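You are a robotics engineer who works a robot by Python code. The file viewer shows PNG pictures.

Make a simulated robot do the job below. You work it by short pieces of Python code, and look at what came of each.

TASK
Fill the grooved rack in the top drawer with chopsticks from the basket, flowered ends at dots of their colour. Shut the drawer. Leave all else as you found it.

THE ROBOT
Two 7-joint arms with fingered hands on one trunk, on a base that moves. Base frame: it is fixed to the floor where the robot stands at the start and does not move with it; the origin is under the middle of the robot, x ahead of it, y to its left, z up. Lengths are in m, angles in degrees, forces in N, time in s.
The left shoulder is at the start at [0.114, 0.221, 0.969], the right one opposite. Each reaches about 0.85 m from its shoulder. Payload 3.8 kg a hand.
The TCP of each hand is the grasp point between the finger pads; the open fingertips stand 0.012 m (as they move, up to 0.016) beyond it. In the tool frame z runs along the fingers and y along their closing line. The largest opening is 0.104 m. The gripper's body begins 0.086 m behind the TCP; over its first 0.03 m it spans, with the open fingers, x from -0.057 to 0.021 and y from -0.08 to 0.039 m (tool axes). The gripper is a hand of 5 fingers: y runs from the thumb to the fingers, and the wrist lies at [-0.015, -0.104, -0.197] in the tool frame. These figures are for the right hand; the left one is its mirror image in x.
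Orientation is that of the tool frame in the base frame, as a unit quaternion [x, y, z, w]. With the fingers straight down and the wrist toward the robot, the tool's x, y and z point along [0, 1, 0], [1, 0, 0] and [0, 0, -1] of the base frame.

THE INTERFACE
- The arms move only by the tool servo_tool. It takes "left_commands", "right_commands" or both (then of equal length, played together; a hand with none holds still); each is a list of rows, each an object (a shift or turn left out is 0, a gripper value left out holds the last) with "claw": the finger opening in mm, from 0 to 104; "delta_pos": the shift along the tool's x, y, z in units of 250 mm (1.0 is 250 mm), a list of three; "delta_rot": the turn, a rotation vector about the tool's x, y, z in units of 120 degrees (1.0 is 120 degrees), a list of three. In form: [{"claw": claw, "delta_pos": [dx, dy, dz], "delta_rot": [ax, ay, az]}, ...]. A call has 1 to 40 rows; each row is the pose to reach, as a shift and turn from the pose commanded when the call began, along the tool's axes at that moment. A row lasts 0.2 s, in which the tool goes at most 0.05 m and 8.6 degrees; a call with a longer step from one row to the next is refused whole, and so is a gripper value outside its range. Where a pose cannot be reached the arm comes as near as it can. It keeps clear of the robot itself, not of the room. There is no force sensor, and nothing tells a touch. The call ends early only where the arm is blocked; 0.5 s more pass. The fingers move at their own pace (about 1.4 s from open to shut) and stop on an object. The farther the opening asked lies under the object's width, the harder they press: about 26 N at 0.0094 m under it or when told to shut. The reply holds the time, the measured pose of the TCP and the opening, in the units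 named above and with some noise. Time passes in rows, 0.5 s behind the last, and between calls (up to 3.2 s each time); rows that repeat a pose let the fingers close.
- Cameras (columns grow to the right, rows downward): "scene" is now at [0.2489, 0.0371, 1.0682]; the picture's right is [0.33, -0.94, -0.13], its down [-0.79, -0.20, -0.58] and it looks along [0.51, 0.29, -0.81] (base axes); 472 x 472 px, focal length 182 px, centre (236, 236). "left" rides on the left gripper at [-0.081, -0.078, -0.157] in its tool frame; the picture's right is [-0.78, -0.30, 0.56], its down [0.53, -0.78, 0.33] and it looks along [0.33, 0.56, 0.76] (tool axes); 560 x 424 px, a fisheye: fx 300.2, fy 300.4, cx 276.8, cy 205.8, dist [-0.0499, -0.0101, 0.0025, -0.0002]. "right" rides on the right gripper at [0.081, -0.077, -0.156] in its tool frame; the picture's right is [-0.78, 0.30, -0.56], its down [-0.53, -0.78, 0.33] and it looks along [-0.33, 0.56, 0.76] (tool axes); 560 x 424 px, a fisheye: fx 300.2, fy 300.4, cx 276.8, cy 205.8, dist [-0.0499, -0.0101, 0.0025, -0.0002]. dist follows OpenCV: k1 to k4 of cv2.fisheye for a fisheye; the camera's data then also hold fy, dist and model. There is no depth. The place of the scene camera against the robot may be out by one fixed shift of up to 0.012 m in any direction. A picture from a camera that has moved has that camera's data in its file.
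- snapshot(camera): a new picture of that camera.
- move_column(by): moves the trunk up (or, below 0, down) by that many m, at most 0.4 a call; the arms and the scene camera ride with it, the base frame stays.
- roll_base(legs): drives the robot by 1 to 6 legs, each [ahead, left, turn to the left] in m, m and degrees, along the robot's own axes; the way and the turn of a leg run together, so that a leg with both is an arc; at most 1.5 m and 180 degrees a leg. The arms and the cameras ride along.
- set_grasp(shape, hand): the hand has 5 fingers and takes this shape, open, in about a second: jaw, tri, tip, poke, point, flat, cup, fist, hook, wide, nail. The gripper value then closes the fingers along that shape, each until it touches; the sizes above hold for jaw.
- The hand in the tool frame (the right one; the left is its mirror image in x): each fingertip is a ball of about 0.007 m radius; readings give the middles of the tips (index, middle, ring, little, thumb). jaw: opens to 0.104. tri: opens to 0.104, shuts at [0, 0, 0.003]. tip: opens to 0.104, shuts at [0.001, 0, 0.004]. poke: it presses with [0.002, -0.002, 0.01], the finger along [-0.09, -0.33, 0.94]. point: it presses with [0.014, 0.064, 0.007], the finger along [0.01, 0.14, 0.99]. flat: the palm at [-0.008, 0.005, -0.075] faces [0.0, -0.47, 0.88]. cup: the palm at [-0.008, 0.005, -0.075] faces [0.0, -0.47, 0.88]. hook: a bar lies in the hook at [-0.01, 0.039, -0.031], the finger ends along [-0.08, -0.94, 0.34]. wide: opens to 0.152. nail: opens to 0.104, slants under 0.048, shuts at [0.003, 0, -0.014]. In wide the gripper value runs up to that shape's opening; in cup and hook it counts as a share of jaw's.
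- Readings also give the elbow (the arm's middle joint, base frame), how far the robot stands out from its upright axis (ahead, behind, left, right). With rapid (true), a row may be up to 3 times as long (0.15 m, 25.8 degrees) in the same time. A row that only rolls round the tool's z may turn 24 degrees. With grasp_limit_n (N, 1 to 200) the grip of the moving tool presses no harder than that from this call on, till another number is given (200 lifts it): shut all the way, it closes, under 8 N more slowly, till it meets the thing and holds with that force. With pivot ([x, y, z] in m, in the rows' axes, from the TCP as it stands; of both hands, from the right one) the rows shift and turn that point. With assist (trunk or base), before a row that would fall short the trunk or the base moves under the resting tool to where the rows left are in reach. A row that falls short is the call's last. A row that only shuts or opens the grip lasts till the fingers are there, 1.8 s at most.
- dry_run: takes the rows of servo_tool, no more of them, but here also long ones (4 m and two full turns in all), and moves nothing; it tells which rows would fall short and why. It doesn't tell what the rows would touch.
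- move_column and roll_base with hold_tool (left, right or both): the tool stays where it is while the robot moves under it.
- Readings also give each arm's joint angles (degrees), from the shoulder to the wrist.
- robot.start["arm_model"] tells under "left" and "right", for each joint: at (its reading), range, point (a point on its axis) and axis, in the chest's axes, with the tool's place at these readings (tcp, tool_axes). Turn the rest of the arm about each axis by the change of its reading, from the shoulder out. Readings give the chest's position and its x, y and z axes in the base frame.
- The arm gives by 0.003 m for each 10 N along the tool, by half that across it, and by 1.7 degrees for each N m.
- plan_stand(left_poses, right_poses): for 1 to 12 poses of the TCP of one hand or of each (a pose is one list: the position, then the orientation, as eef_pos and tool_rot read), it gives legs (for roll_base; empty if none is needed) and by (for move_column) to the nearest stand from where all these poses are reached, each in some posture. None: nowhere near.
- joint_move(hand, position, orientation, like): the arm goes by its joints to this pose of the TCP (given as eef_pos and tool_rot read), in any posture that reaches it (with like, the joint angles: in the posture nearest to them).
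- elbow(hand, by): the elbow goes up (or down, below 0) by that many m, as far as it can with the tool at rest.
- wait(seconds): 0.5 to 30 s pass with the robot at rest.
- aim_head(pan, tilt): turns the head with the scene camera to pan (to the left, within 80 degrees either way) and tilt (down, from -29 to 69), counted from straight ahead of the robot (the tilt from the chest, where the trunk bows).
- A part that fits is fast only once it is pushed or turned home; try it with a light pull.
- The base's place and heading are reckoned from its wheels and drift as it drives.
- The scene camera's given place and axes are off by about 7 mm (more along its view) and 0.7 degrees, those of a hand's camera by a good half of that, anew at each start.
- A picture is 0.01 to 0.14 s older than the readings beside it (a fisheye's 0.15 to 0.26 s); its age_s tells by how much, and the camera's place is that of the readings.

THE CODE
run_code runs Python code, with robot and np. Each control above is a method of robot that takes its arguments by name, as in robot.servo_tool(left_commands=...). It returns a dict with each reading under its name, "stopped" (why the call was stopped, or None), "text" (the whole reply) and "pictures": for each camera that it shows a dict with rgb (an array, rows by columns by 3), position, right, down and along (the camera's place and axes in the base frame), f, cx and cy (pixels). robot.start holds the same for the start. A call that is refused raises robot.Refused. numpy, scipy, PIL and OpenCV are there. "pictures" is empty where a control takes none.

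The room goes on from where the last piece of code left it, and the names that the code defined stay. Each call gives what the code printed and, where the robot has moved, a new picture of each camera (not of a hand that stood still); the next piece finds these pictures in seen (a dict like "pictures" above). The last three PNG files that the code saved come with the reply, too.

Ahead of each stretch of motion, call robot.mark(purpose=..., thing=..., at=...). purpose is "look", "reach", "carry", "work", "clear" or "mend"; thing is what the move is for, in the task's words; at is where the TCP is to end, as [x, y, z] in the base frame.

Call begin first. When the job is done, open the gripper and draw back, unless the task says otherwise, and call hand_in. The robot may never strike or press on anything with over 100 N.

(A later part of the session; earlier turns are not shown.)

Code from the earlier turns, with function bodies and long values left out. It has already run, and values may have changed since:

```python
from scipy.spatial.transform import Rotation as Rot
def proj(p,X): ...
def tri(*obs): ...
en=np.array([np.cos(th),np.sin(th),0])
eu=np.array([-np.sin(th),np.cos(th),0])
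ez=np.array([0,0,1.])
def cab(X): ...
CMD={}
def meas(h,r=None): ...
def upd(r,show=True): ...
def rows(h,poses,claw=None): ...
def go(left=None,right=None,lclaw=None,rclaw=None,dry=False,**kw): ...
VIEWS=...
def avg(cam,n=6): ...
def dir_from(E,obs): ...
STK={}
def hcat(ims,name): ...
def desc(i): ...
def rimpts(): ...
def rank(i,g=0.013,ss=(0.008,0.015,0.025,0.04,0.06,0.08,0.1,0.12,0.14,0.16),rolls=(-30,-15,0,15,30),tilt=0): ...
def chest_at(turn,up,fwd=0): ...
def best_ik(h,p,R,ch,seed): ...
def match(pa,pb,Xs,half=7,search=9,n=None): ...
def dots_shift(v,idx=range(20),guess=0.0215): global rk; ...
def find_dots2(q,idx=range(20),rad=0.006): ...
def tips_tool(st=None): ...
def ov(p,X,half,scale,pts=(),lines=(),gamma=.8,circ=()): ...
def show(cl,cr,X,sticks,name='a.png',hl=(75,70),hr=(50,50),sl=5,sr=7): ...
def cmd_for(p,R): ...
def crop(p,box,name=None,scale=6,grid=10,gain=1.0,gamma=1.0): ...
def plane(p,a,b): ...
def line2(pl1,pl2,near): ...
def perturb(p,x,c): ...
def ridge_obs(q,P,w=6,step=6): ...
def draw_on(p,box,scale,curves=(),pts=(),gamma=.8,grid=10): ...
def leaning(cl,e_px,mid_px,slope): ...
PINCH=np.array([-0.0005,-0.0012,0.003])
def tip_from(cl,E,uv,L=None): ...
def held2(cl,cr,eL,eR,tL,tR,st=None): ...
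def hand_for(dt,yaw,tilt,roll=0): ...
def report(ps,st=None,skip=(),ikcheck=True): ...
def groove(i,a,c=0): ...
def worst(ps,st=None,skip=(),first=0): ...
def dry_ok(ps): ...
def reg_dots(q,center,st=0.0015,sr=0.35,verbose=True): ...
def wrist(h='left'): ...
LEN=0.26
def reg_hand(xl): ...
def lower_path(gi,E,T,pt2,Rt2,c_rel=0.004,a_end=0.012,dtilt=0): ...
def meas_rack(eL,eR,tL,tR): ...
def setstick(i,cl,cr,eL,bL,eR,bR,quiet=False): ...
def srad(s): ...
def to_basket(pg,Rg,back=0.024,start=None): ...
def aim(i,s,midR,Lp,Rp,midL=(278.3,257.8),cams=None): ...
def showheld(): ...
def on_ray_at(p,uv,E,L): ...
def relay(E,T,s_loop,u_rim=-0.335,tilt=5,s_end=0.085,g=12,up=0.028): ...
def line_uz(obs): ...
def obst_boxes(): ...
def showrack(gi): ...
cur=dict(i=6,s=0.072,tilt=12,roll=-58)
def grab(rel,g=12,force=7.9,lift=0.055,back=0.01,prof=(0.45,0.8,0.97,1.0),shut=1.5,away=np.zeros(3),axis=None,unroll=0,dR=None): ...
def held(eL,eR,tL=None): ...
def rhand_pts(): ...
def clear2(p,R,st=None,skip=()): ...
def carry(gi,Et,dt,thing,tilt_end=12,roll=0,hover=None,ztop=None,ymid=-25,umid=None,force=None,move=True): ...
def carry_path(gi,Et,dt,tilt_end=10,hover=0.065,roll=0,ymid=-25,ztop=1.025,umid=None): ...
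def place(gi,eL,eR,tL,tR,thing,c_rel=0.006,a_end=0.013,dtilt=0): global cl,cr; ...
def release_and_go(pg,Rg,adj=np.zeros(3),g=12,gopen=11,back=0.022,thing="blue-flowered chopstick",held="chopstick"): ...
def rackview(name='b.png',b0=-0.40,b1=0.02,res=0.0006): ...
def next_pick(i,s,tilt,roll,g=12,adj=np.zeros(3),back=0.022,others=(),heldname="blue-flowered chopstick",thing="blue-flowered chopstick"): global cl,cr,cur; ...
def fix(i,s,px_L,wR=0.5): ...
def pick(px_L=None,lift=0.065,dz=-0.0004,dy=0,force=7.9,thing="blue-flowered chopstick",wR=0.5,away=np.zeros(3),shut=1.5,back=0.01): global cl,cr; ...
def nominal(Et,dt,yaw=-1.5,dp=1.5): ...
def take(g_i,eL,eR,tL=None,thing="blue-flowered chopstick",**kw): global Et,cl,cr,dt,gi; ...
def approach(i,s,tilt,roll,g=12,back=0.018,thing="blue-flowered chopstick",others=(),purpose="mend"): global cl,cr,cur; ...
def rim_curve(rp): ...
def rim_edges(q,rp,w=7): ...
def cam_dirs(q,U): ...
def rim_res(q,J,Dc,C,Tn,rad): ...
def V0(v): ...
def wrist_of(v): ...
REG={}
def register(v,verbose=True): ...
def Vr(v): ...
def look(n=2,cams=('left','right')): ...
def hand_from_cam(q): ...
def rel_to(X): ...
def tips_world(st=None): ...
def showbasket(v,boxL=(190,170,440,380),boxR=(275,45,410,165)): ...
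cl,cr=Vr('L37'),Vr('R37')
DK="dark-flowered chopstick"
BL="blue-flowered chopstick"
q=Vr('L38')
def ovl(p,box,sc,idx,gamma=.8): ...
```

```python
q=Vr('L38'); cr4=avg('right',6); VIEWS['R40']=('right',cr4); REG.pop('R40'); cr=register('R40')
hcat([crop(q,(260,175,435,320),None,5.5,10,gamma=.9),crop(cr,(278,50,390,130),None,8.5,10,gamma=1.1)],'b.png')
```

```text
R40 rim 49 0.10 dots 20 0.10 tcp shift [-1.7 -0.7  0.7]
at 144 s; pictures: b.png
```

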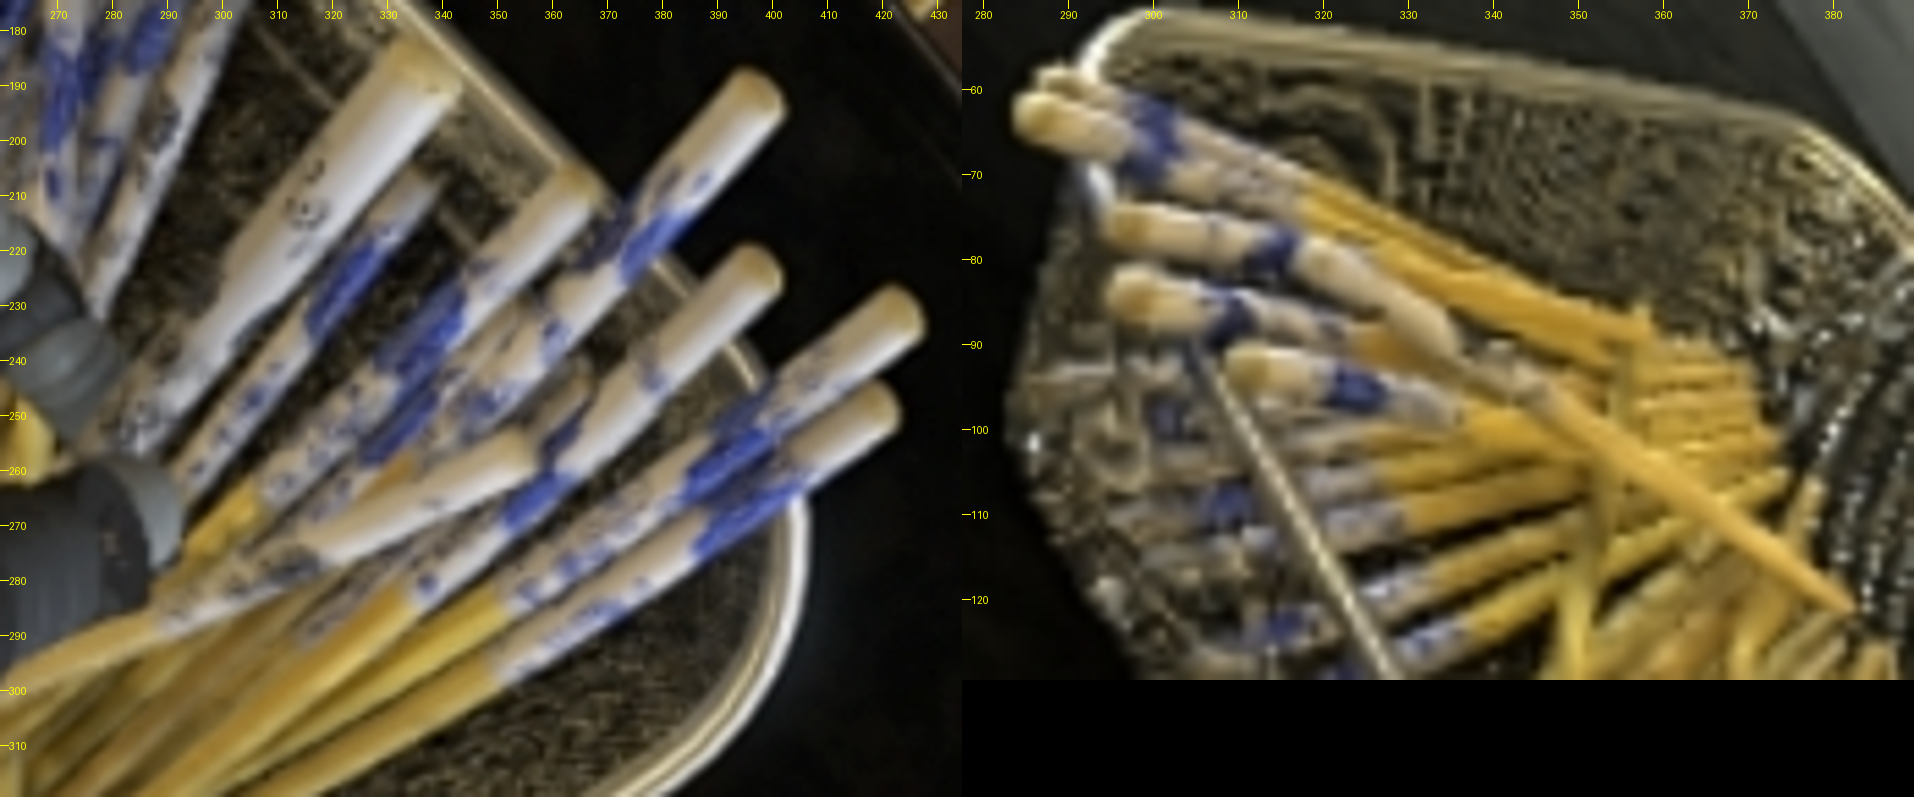

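```python
setstick(8,q,cr,(355,256),(287.5,287.5),(319,80),(347.5,96.7))
T8,e=tri((q,211.5,329.5),(cr,382.5,121)); print(cab(T8),e,np.linalg.norm(T8-STK[8][0])); STK[8]=(STK[8][0],(T8-STK[8][0])/np.linalg.norm(T8-STK[8][0])); desc(8)
setstick(4,q,cr,(365,207),(305,264.5),(310.5,92.5),(336.5,98.7))
setstick(3,q,cr,(397,191),(332,259),(297.5,84.7),(324.5,89.3))
E2,e=tri((q,398,222.5),(cr,296.5,76)); print(cab(E2),e); STK[2]=(E2,dir_from(E2,[(q,333,284),(q,290,318),(cr,314,78.7)])); desc(2)
setstick(1,q,cr,(423.5,230.5),(350,284.5),(286,63.3),(318,74.5))
setstick(0,q,cr,(420,247.5),(349.5,296.5),(288.5,59.5),(319,71.5))
hcat([ovl(q,(200,150,440,370),4,list(STK)),ovl(cr,(275,45,410,165),6.6,list(STK),.9)],'b.png')
rank(8,0.012,(0.05,0.06,0.07,0.08),(-45,-30,-15,0,15,30),12)
rank(4,0.012,(0.05,0.06,0.07,0.08),(-70,-60,-45,-30,-15,0),12)
```

```text
8 [ 0.0499 -0.2386  0.949 ] yaw -8.7 slope 13.5 band 0.0873 0.0012 0.0021
[ 0.3792 -0.2643  0.8509] [0.0045, 0.0045] 0.34461996518453214
8 [ 0.0499 -0.2386  0.949 ] yaw -4.5 slope 16.5 tip [ 0.2984 -0.258   0.875 ]
4 [ 0.0173 -0.2608  0.949 ] yaw 2.8 slope 13.6 band 0.0858 0.0001 0.0005
3 [-0.0096 -0.2547  0.9566] yaw 6.3 slope 14.1 band 0.0852 0.0003 0.0
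[ 0.0059 -0.2367  0.9511] [0.0002, 0.0002]
2 [ 0.0059 -0.2367  0.9511] yaw 6.1 slope 11.6 tip [ 0.2592 -0.2094  0.8988]
1 [-0.0057 -0.2206  0.9555] yaw 1.1 slope 12.6 band 0.0833 0.0001 0.0007
0 [ 0.0045 -0.2124  0.9546] yaw 1.2 slope 13.1 band 0.0828 0.0003 0.0016
stick 8 rolls (-45, -30, -15, 0, 15, 30)
  s 0.05  -6.0(4)  -9.2(4)  -7.4(4)  -7.4(2)  -8.3(2)  -8.9(1)
  s 0.06  -5.5(4)  -8.6(4)  -8.6(4)  -6.6(2)  -8.3(2)  -8.5(2)
  s 0.07  -4.8(4)  -7.1(4)  -9.0(4)  -5.9(4)  -8.6(2)  -7.5(1)
  s 0.08  -4.2(4)  -6.7(4)  -8.4(4)  -6.0(4)  -7.3(2)  -8.6(1)
stick 4 rolls (-70, -60, -45, -30, -15, 0)
  s 0.05  -4.0(-1)   1.2(8)  -2.2(8)  -4.8(8)  -7.5(3)  -9.1(3)
  s 0.06   2.8(8)   0.4(8)  -3.1(8)  -6.0(8)  -7.8(8)  -9.3(3)
  s 0.07   2.1(8)  -0.3(8)  -3.8(8)  -7.0(8)  -8.0(8) -10.1(3)
  s 0.08   1.5(8)  -0.9(8)  -4.5(8)  -7.9(8)  -8.8(8) -10.2(3)
at 144 s; pictures: b.png
```

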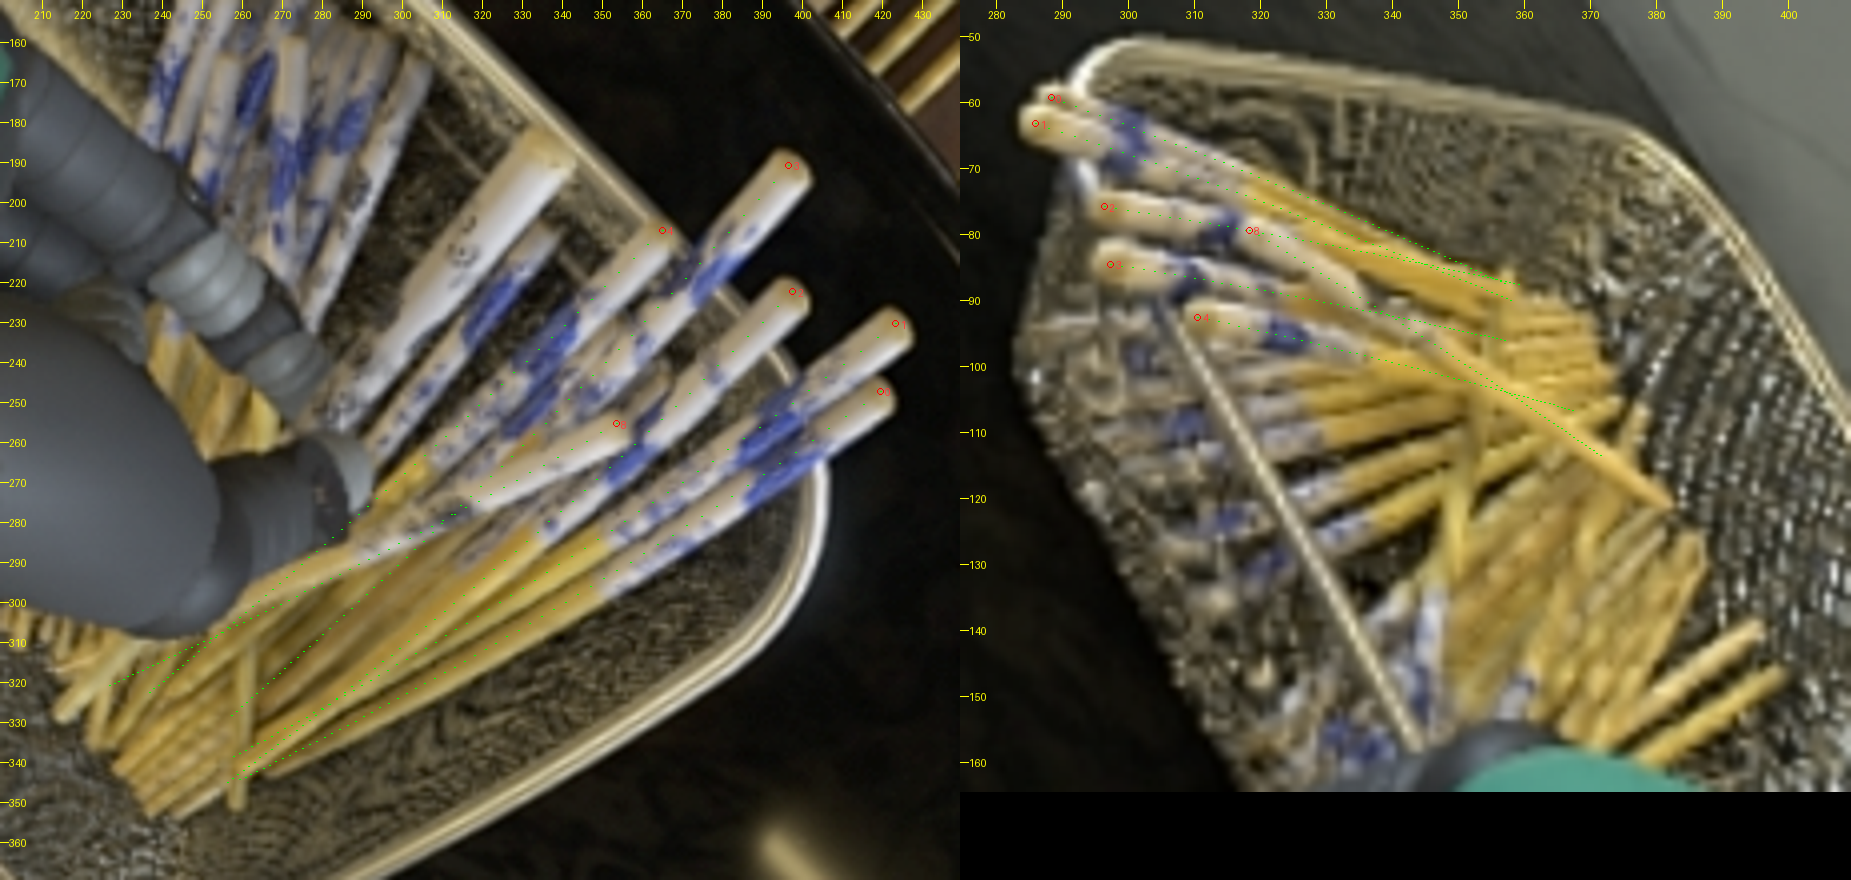

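```python
E8=STK[8][0]; T8=on_ray_at(cr,(382.5,121),E8,LEN); STK[8]=(E8,(T8-E8)/LEN); desc(8)
rank(4,0.012,(0.058,0.064,0.07),(-75,-70,-65,-60),14)
next_pick(4,0.064,14,-68,g=12,others=(8,3),heldname=DK,thing=BL)
rackview('b.png')
```

```text
8 [ 0.0499 -0.2386  0.949 ] yaw -10.3 slope 13.4 tip [ 0.2988 -0.2838  0.8889]
stick 4 rolls (-75, -70, -65, -60)
  s 0.058  -1.5(-1)  -0.1(8)  -1.3(8)  -2.5(8)
  s 0.064  -0.1(8)  -1.2(8)  -2.4(8)  -3.5(8)
  s 0.07  -1.1(8)  -2.3(8)  -3.4(8)  -4.6(8)
room (np.float64(-0.0016920851485060211), np.int64(8))
[('h-rhand', 0.031), ('h-counter', 0.058), ('h-side', 0.091)]
t 149.2 stopped None
  left [0.627, 0.1132, 0.9454] [0.842, -0.094, 0.033, -0.53] gap 0.0139 q [74.4, 11.5, -82.4, 50.1, 53.4, -99.7, -55.3] elb [0.3822, 0.1945, 1.1809]
  right [0.4405, -0.0572, 0.9723] [0.343, 0.939, 0.0, 0.003] gap 0.1038 q [78.0, 42.9, -92.0, 118.9, -119.9, 50.4, -155.1] elb [0.2399, -0.4402, 1.2059]
  err left [-1.6312 -1.2389  0.7052] 0.34
[[-0.001   0.0131  0.0041]
 [ 0.0006 -0.0142  0.003 ]]
L41 rim 65 0.12 dots 12 0.13 tcp shift [-2.3  0.2 -1.1]
R41 rim 41 0.08 dots 20 0.06 tcp shift [-1.6 -0.4  0.9]
rel [0.0045 0.0005 0.0249]
at 149 s; pictures: scene, left, a.png, b.png
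```

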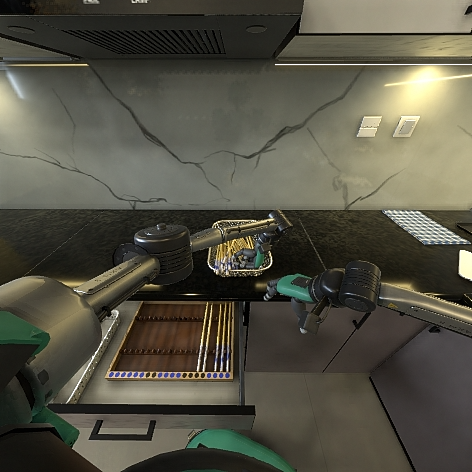

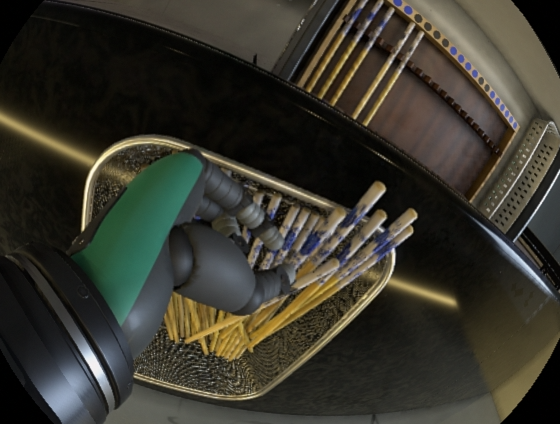

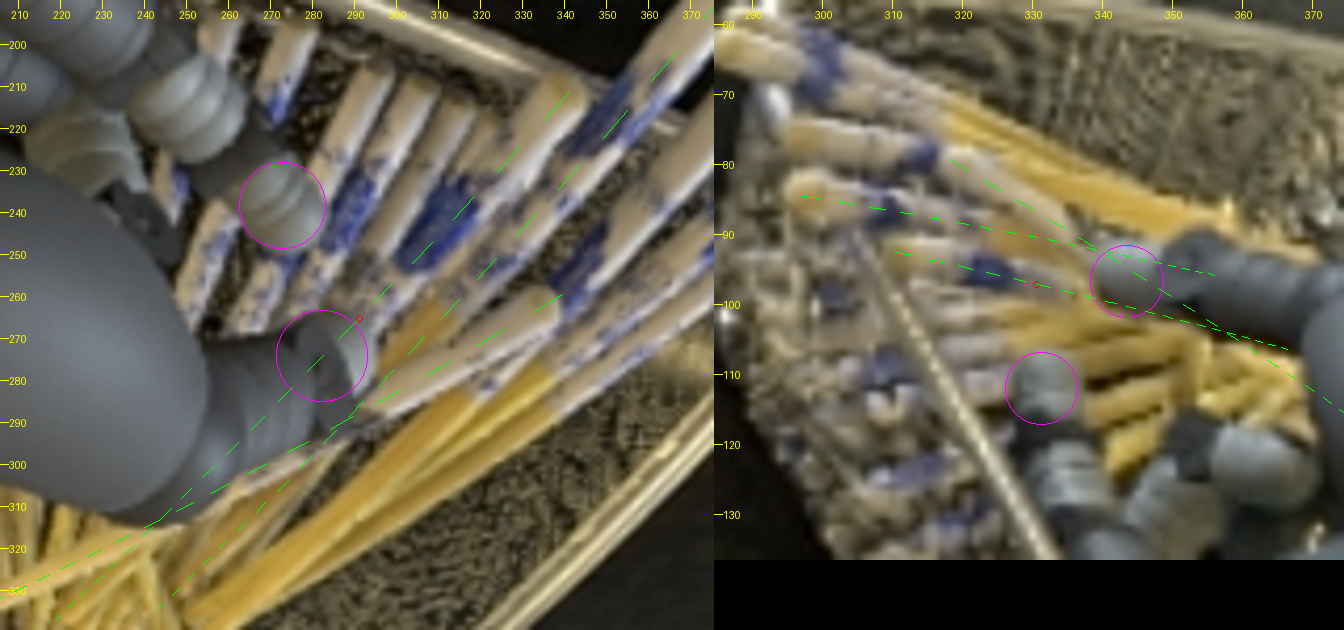

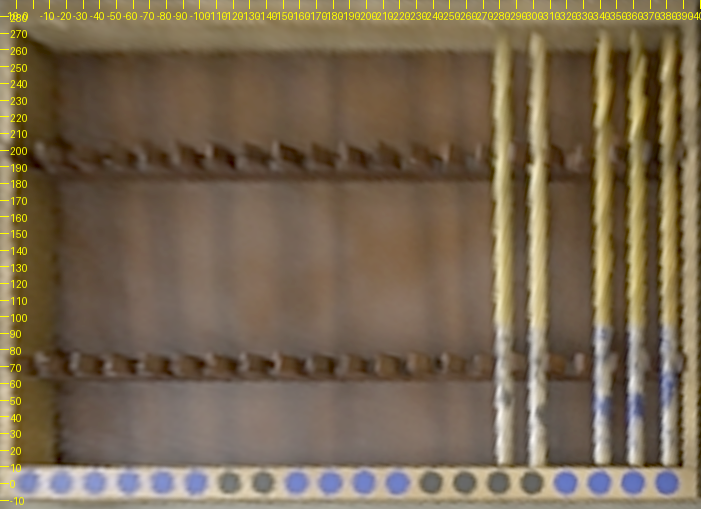

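```python
def pick2(path,px_L=None,dz=0.0,dy=0.0,force=7.9,thing=BL,s=None,wR=0.5,shut=1.5,prof=(0.45,0.8,0.97,1.0),unroll=None,X=None):
    """path rows: (dn,du,dz of the pinch, dz of the tip) in mm"""
    global cl,cr
    i=cur['i']; s=cur['s']=s or cur['s']; d=STK[i][1]
    if X is None: X=fix(i,s,px_L,wR) if px_L else STK[i][0]+d*s
    rel=rel_to(X)+[0,dy,dz]; print('rel',rel)
    p0,R0=CMD['left']; p1=p0+R0.apply(rel); lat=R0.apply([rel[0],rel[1],0]); ax=p1-p0-lat
    ps=[(p0+lat*min(1,f*2)+ax*f,R0) for f in prof]; cw=[cur['g']]*len(ps); ps.append(ps[-1]); cw.append(shut)
    side=np.cross(ez,d); side/=np.linalg.norm(side); un=-np.clip(cur['roll'],-38,38) if unroll is None else unroll
    for k,(a,b,c,t) in enumerate(path):
        ur=np.sign(un)*min(abs(un),7.3*k); pitch=(c-t)/1000/(LEN-s)
        R=Rot.from_rotvec(side*pitch)*Rot.from_rotvec(-d*np.radians(ur))*R0
        ps.append((p1+R0.apply(PINCH)+(a*en+b*eu+c*ez)/1000-R.apply(PINCH),R)); cw.append(shut)
    wo=worst(ps,skip=('basket','ends')); print(wo[:2])
    if wo[0][1]<0.003: print('TOO CLOSE, not moved'); return
    if not dry_ok(ps): return
    robot.mark(purpose="reach",thing=thing,at=list(X))
    go(left=ps,lclaw=cw,grasp_limit_n=force); print(tips_tool())
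    cl,cr=look(); c=proj(cr,meas('left')[0]); x,y=int(c[0]),int(c[1])
    hcat([crop(cl,(180,130,410,380),None,3,10,gamma=.7),crop(cr,(x-65,max(0,y-45),x+45,y+65),None,6.5,10,gamma=.7)],'a.png')
pick2([(-2,-3,5,1),(-7,-9,12,3),(-17,-17,21,6),(-30,-25,31,11),(-41,-30,43,22),(-47,-32,57,42),(-48,-32,66,60)],s=0.061,dz=0.0002,dy=0.0003)
```

```text
rel [0.0018 0.0008 0.0237]
[('h-counter', 0.047), ('h-rhand', 0.064)]
t 152.9 stopped None
  left [0.5942, 0.0929, 1.005] [0.966, 0.026, 0.07, -0.248] gap 0.0067 q [67.6, 37.0, -61.9, 87.3, 67.9, -89.2, -38.5] elb [0.3504, 0.326, 1.175]
  right [0.4407, -0.0572, 0.9722] [0.343, 0.939, -0.001, 0.003] gap 0.1038 q [77.9, 42.9, -92.0, 118.9, -119.9, 50.4, -155.1] elb [0.2399, -0.4402, 1.2059]
  err left [ 0.2534 -1.355   3.5054] 0.46
[[-0.0018  0.0077  0.0043]
 [ 0.0004 -0.0096  0.0019]]
L42 rim 67 0.08 dots 11 0.09 tcp shift [-2.4 -1.5  1.1]
R42 rim 43 0.07 dots 20 0.04 tcp shift [-2.4 -0.6  0.3]
at 153 s; pictures: scene, left, a.png
```

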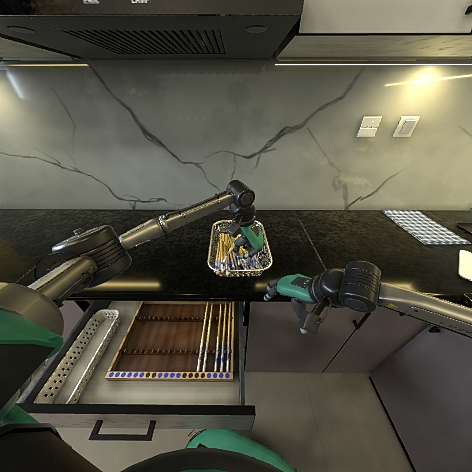

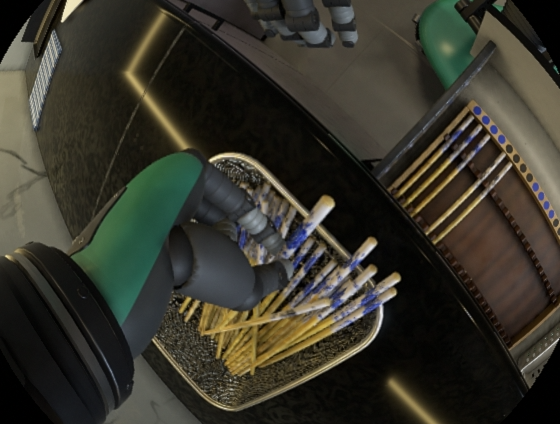

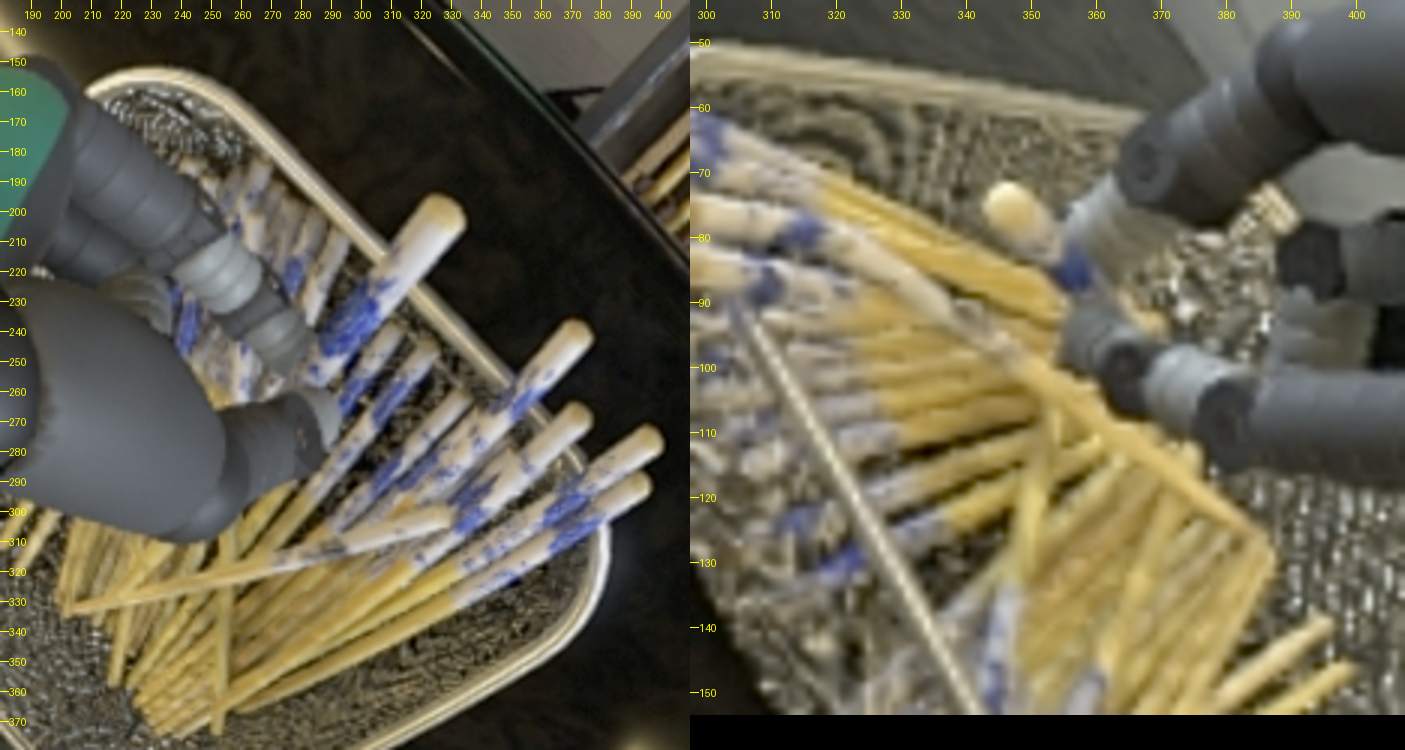

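```python
del STK[4]
take(16,(328.5,199.5),(346,74.5),thing=BL)
```

```text
end in tool [-0.0566 -0.005  -0.0283] [0.0, 0.0] s 0.0654 yaw 4.1 pitch 29.9 tip [ 0.2171 -0.2892  0.9384] tip px [208.7338 327.604 ]
hover 0.083 ztop 1.068 [('s-ends', 0.006), ('s-counter', 0.019), ('s-basket', 0.028), ('s-front', 0.053)]
t 156.6 stopped None
  left [0.413, 0.1552, 0.7779] [0.99, 0.1, 0.102, -0.012] gap 0.0068 q [20.1, 70.6, -63.1, 112.1, 65.8, -22.9, -39.5] elb [0.1873, 0.4633, 1.1531]
  right [0.4404, -0.0569, 0.9723] [0.343, 0.939, -0.001, 0.003] gap 0.1038 q [78.0, 42.9, -92.0, 118.9, -119.8, 50.5, -155.1] elb [0.2399, -0.4402, 1.2059]
  err left [0.9957 0.0073 1.361 ] 0.12
[[-0.0018  0.0077  0.0043]
 [-0.0007 -0.0096  0.0025]]
L43 rim 0 0.00 dots 13 0.04 tcp shift [-3.7 -0.2  0.1]
R43 rim 50 0.09 dots 20 0.04 tcp shift [-2.  -0.6  0.3]
at 157 s; pictures: scene, left, a.png
```

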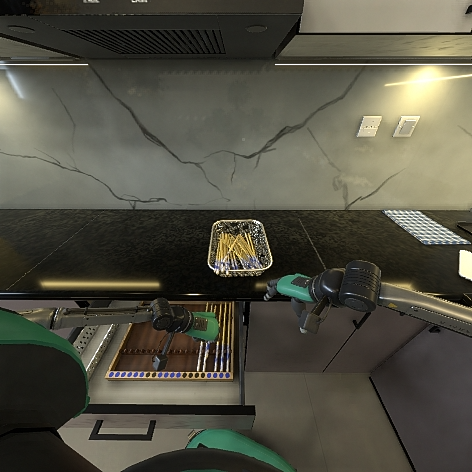

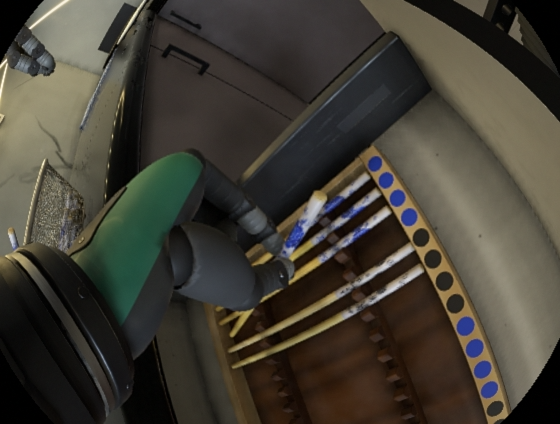

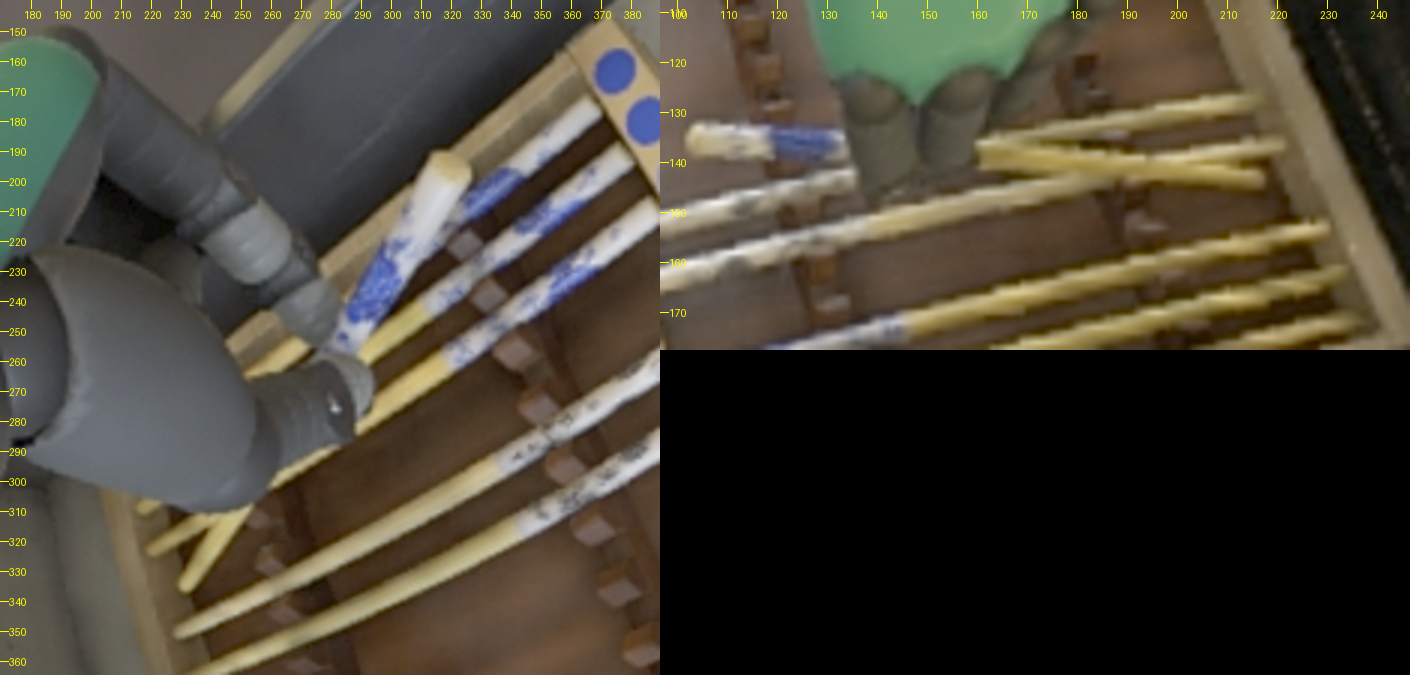

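```python
place(16,(319.5,195),(103,135),(230.5,335),(217,143.8),BL,c_rel=0.0095)
```

```text
dots 13 t [ 0. -0.  0.] r [-0.    0.   -0.01] res 0.04 was [-0.  0.]
dots 20 t [-0.1  0.3 -0.1] r [-0.01  0.01 -0.02] res 0.03 was [ 0. -0.]
end [ 0.0136 -0.3187  0.1089] [0.0, 0.0] tip [ 0.2506 -0.318  -0.0009] [0.0003, 0.0003] len 0.2613
 bar 0.071 groove 15.90 height 0.0823
 bar 0.196 groove 15.89 height 0.0244
s 0.0694 dyaw -0.2 shift [ 0.0054 -0.0019 -0.0702] slope 24.9
[('h-front', 0.025), ('h-wallR', 0.052)]
t 158.7 stopped None
  left [0.4191, 0.1566, 0.7089] [0.99, 0.1, 0.102, -0.013] gap 0.0 q [20.2, 61.2, -67.1, 97.6, 73.1, -18.3, -52.5] elb [0.1962, 0.4374, 1.1133]
  right [0.4405, -0.057, 0.9723] [0.343, 0.939, -0.001, 0.003] gap 0.1038 q [78.0, 42.9, -92.0, 118.9, -119.8, 50.5, -155.1] elb [0.2399, -0.4402, 1.2059]
  err left [1.4257 2.2014 2.5789] 0.25
L44 rim 0 0.00 dots 11 0.05 tcp shift [-3.2 -0.   0.1]
R44 rim 50 0.11 dots 17 0.07 tcp shift [-2.2 -0.5  0.2]
at 159 s; pictures: scene, left, a.png
```

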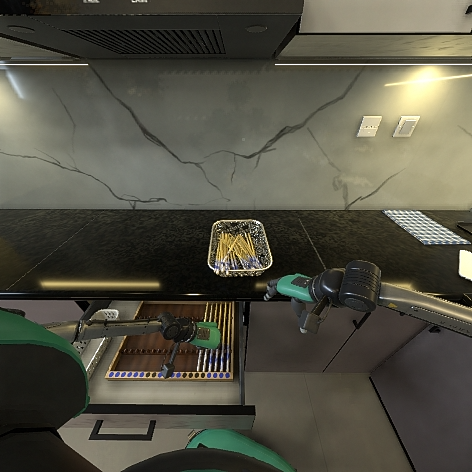

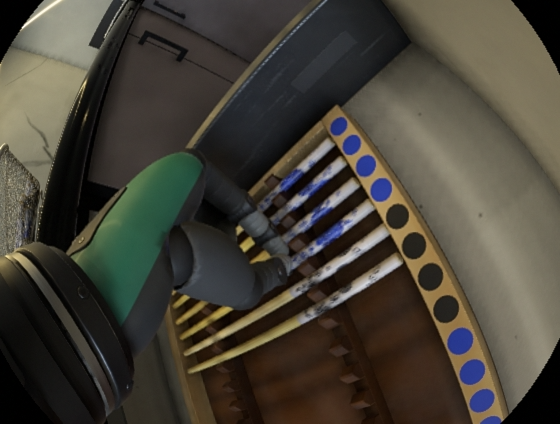

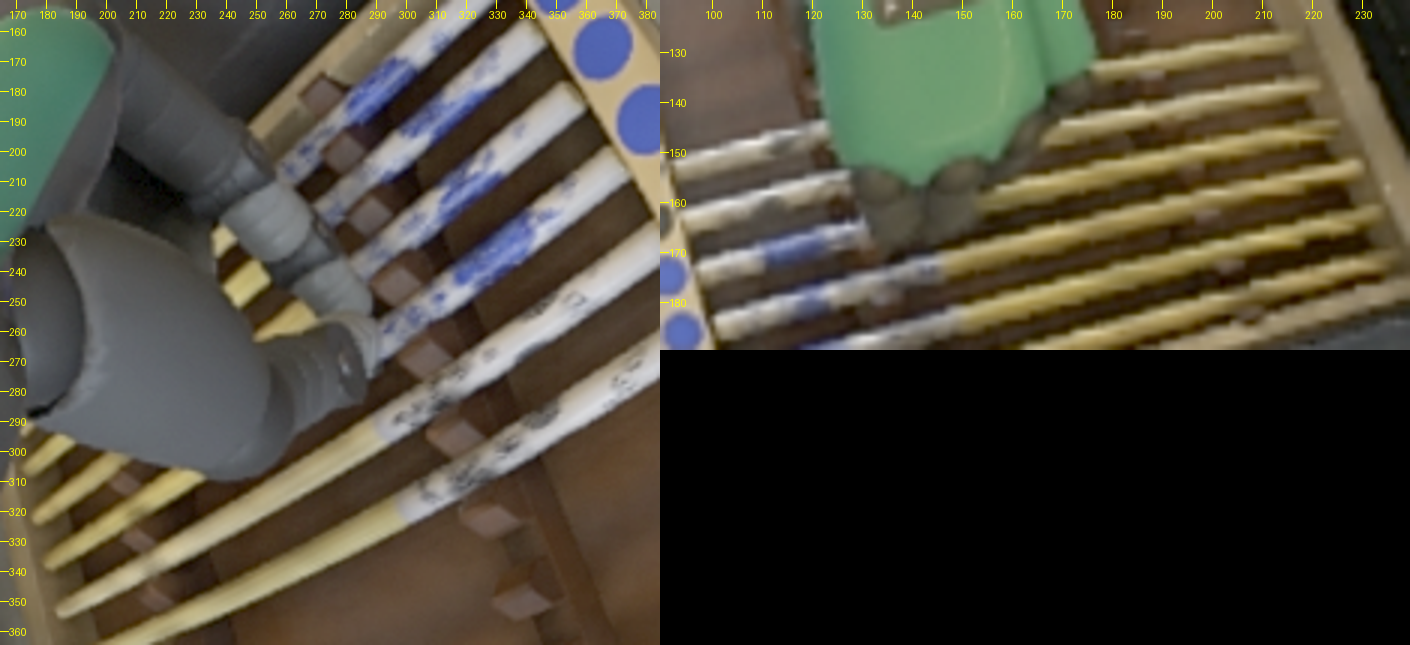

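```python
_=meas_rack((371,204.5),(98,174.5),(180.5,338),(224.5,145))
q=Vr('L42')
hcat([crop(q,(190,220,410,385),None,4.6,10,gamma=.9),crop(cr,(278,50,395,135),None,8,10,gamma=1.1)],'b.png')
```

```text
dots 11 t [ 0. -0.  0.] r [ 0.  0. -0.] res 0.05 was [ 0. -0.]
dots 18 t [-0.1  0.3 -0.1] r [-0.02  0.02 -0.03] res 0.04 was [0. 0.]
end [ 0.0128 -0.3202 -0.0073] [0.0005, 0.0005] tip [ 0.2697 -0.3211 -0.0061] [0.0005, 0.0005] len 0.2570
 bar 0.071 groove 16.00 height -0.0070
 bar 0.196 groove 16.02 height -0.0065
at 159 s; pictures: b.png
```

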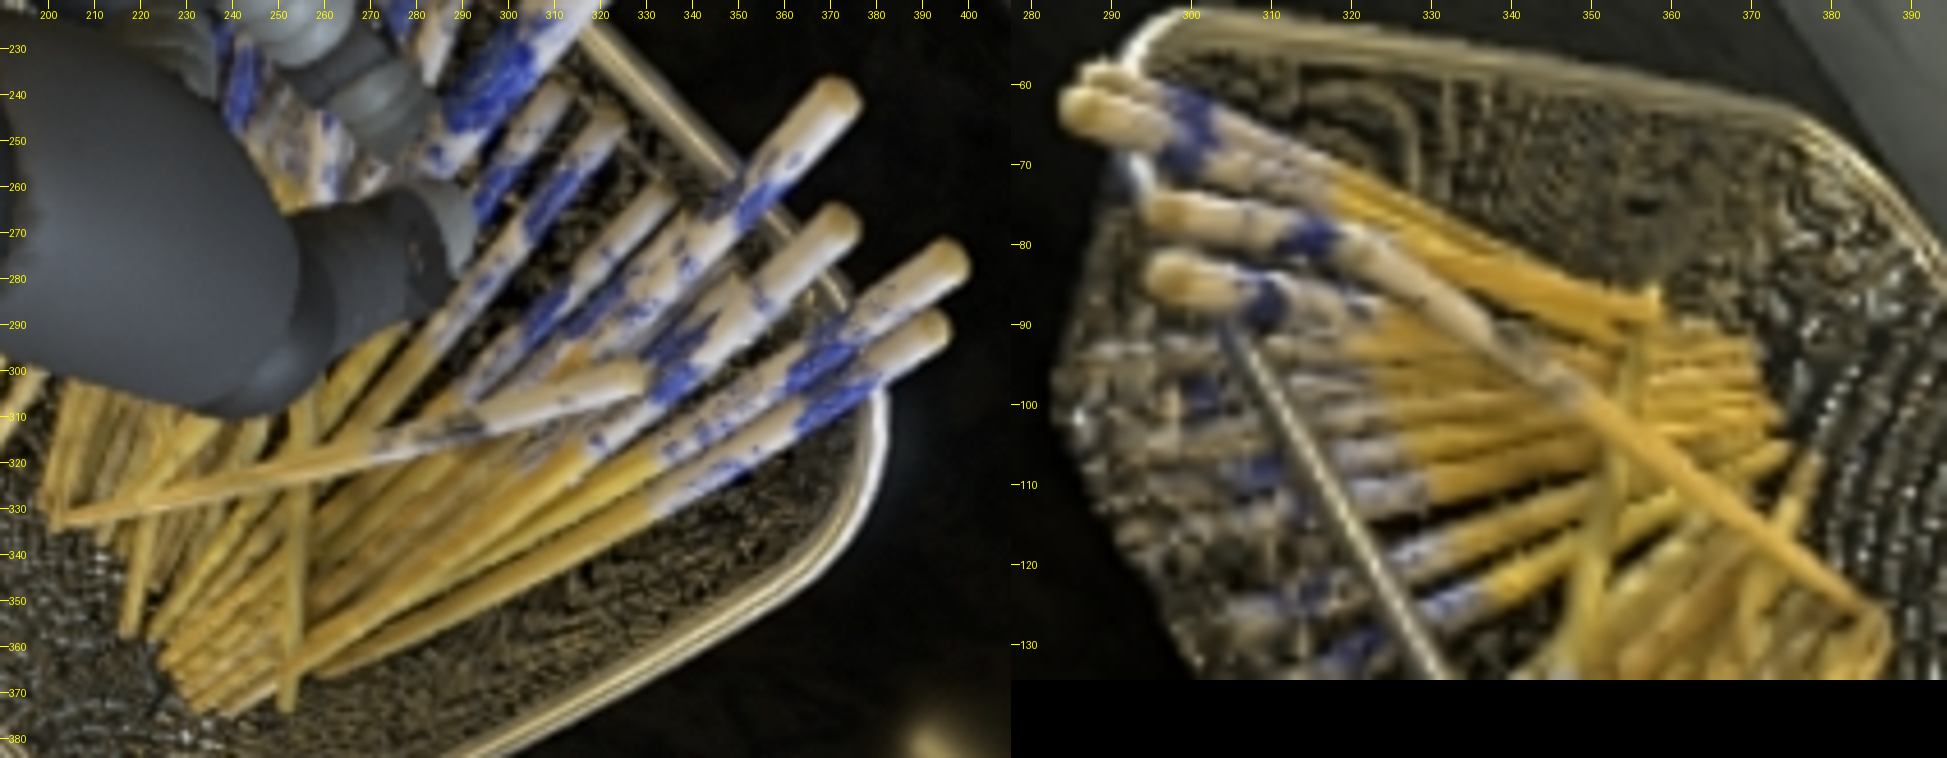

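```python
setstick(8,q,cr,(330,301),(269.5,317),(319,79.5),(349,99))
T8,e=tri((q,201,333),(cr,386,126)); print(cab(T8),e,np.linalg.norm(T8-STK[8][0])); STK[8]=(STK[8][0],(T8-STK[8][0])/np.linalg.norm(T8-STK[8][0])); desc(8)
setstick(3,q,cr,(373,239.5),(317,296),(297.5,84.5),(324.5,89.3))
rank(8,0.012,(0.05,0.06,0.065,0.07,0.075,0.08),(-70,-60,-45,-30,-15,0,15),14)
rank(8,0.010,(0.06,0.07,0.075,0.08),(-70,-60,-45,-30,-15,0,15),14)
```

```text
8 [ 0.0588 -0.235   0.9442] yaw -14.5 slope 12.0 band 0.0849 0.0001 0.0003
[ 0.3111 -0.294   0.8846] [0.0005, 0.0005] 0.2658478183390628
8 [ 0.0588 -0.235   0.9442] yaw -13.2 slope 12.9 tip [ 0.3055 -0.2927  0.8859]
3 [-0.0107 -0.2545  0.9569] yaw 6.4 slope 14.2 band 0.0845 0.0004 0.0007
stick 8 rolls (-70, -60, -45, -30, -15, 0, 15)
  s 0.05   0.8(3)   2.0(3)   3.6(3)   2.8(2)  -0.6(2)  -3.0(2)  -6.2(2)
  s 0.06   3.5(3)   4.9(3)   5.6(3)   3.2(3)   0.6(3)  -2.1(3)  -4.7(3)
  s 0.065   4.9(3)   6.4(3)   5.7(3)   3.0(3)   0.1(3)  -2.9(3)  -5.9(3)
  s 0.07   6.4(3)   7.9(3)   5.9(3)   3.1(3)  -0.1(3)  -3.5(3)  -6.9(3)
  s 0.075   7.9(3)   9.1(3)   6.4(3)   3.3(3)  -0.1(3)  -3.6(3)  -7.2(3)
  s 0.08   9.4(3)   9.8(3)   7.0(3)   3.7(3)   0.2(3)  -3.4(3)  -6.7(3)
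stick 8 rolls (-70, -60, -45, -30, -15, 0, 15)
  s 0.06   2.8(3)   4.1(3)   4.8(3)   2.5(3)  -0.0(3)  -2.7(3)  -5.3(3)
  s 0.07   5.8(3)   7.2(3)   5.3(3)   2.6(3)  -0.5(3)  -3.7(3)  -7.0(3)
  s 0.075   7.3(3)   8.4(3)   5.8(3)   2.9(3)  -0.3(3)  -3.6(3)  -6.9(3)
  s 0.08   8.8(3)   9.2(3)   6.5(3)   3.4(3)   0.1(3)  -3.2(3)  -6.1(3)
at 159 s; pictures: none, as the robot has not moved
```

```python
def release_and_go(pg,Rg,adj=np.zeros(3),g=12,gopen=11,back=0.022,thing=BL,held="chopstick"):
    p0,R0=CMD['left']; pre=[(p0+adj,R0)]*2 if np.linalg.norm(adj)>0.0004 else []
    t=tips_tool(); empty=np.linalg.norm(t[0]-t[1])<0.013
    st=(p0+adj,R0); ps=to_basket(pg,Rg,back,st); wo=worst(ps[3:],skip=('basket','ends')); print(wo[:3])
    if wo[0][1]<0.008: print('TOO CLOSE, not moved'); return False
    if not dry_ok(pre+[st]+ps+[cmd_for(pg,Rg)]): return False
    if not empty:
        robot.mark(purpose="clear",thing=held,at=list(st[0]))
        r=robot.servo_tool(left_commands=rows('left',pre+[st],[None]*len(pre)+[gopen])); upd(r,False); CMD['left']=st
    robot.mark(purpose="reach",thing=thing,at=list(pg))
    r=go(left=ps,lclaw=[None if empty else gopen]*3+[g]*(len(ps)-3)); print(tips_tool()); return True
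next_pick(8,0.064,16,-38,g=12,others=(3,2),heldname=BL,thing=DK)
```

```text
room (np.float64(0.004468632891772757), np.int64(3))
[('h-rhand', 0.059), ('h-counter', 0.068), ('h-wallR', 0.077)]
t 163.4 stopped None
  left [0.6631, 0.1403, 0.951] [0.935, -0.128, 0.132, -0.302] gap 0.0121 q [66.7, 31.7, -63.3, 69.1, 61.5, -84.3, -69.2] elb [0.3598, 0.3015, 1.1651]
  right [0.4404, -0.057, 0.9724] [0.343, 0.939, -0.001, 0.003] gap 0.1038 q [78.0, 42.9, -91.9, 119.0, -119.8, 50.5, -155.1] elb [0.2399, -0.4402, 1.2059]
  err left [ 1.7118 -0.3327  1.679 ] 0.15
[[-0.0007  0.0127  0.0039]
 [ 0.0004 -0.0134  0.0028]]
L45 rim 76 0.11 dots 8 0.06 tcp shift [-3.  -0.5 -0.7]
R45 rim 42 0.10 dots 20 0.06 tcp shift [-1.5 -0.6  0.7]
rel [0.0023 0.0017 0.024 ]
at 163 s; pictures: scene, left, a.png
```

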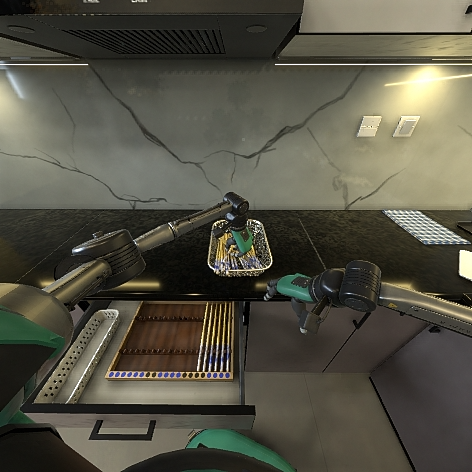

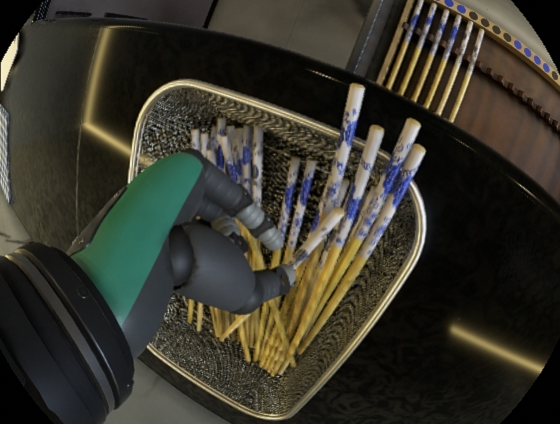

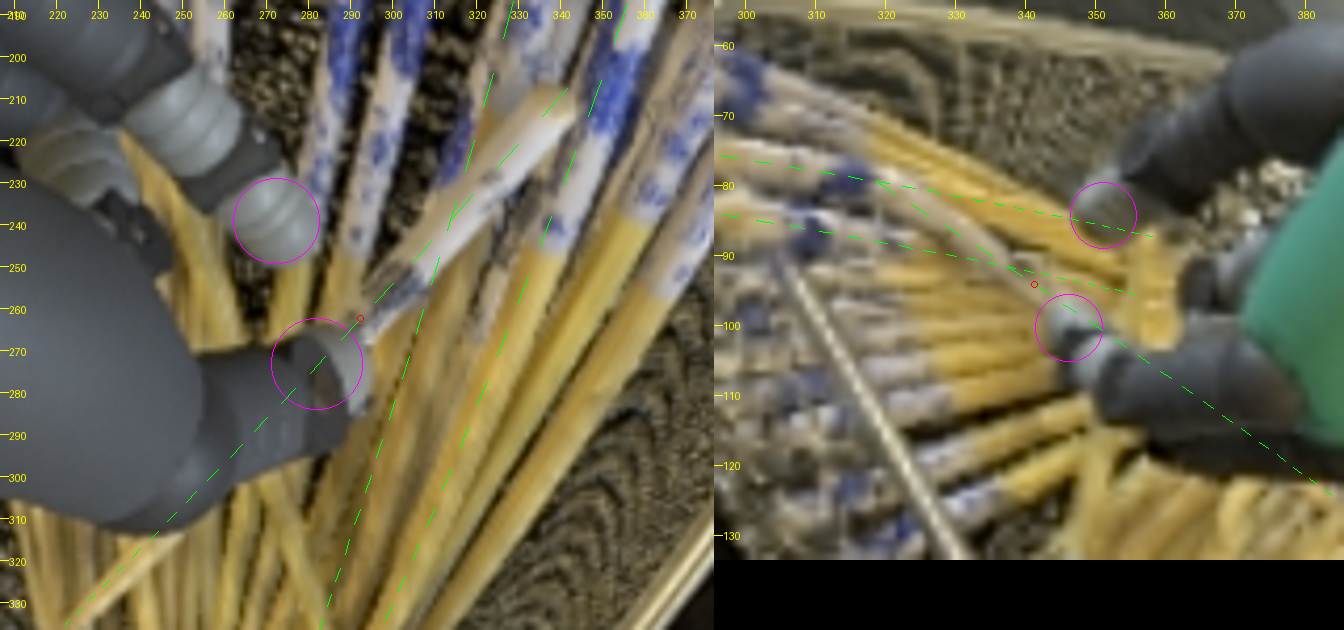

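```python
UP=[(0,0,5,5),(-1,0,13,13),(-4,0,25,25),(-10,0,39,39),(-19,0,53,53),(-28,0,64,64),(-32,0,69,69)]
pick2(UP,px_L=(300.5,254.7),thing=DK,dz=0.0002)
```

```text
fix mm [ 0.1  0.5 -0.1]
rel [0.0021 0.0013 0.0246]
[('h-counter', 0.049), ('h-side', 0.093)]
t 166.5 stopped None
  left [0.6399, 0.1461, 1.0029] [0.99, -0.014, 0.14, 0.003] gap 0.0053 q [53.2, 48.1, -43.0, 81.5, 90.2, -71.4, -70.9] elb [0.3034, 0.3838, 1.1493]
  right [0.4405, -0.0571, 0.9723] [0.343, 0.939, -0.001, 0.003] gap 0.1038 q [78.1, 42.9, -91.9, 119.0, -119.8, 50.5, -155.1] elb [0.2417, -0.4394, 1.2045]
  err left [-0.2993 -0.7324  2.9413] 0.27
[[ 0.0001  0.0088  0.0044]
 [ 0.0005 -0.0097  0.0027]]
L46 rim 69 0.11 dots 0 0.00 tcp shift [-3.1  1.4 -2.1]
R46 rim 30 0.13 dots 20 0.07 tcp shift [-1.6  0.1  1.2]
at 167 s; pictures: scene, left, a.png
```

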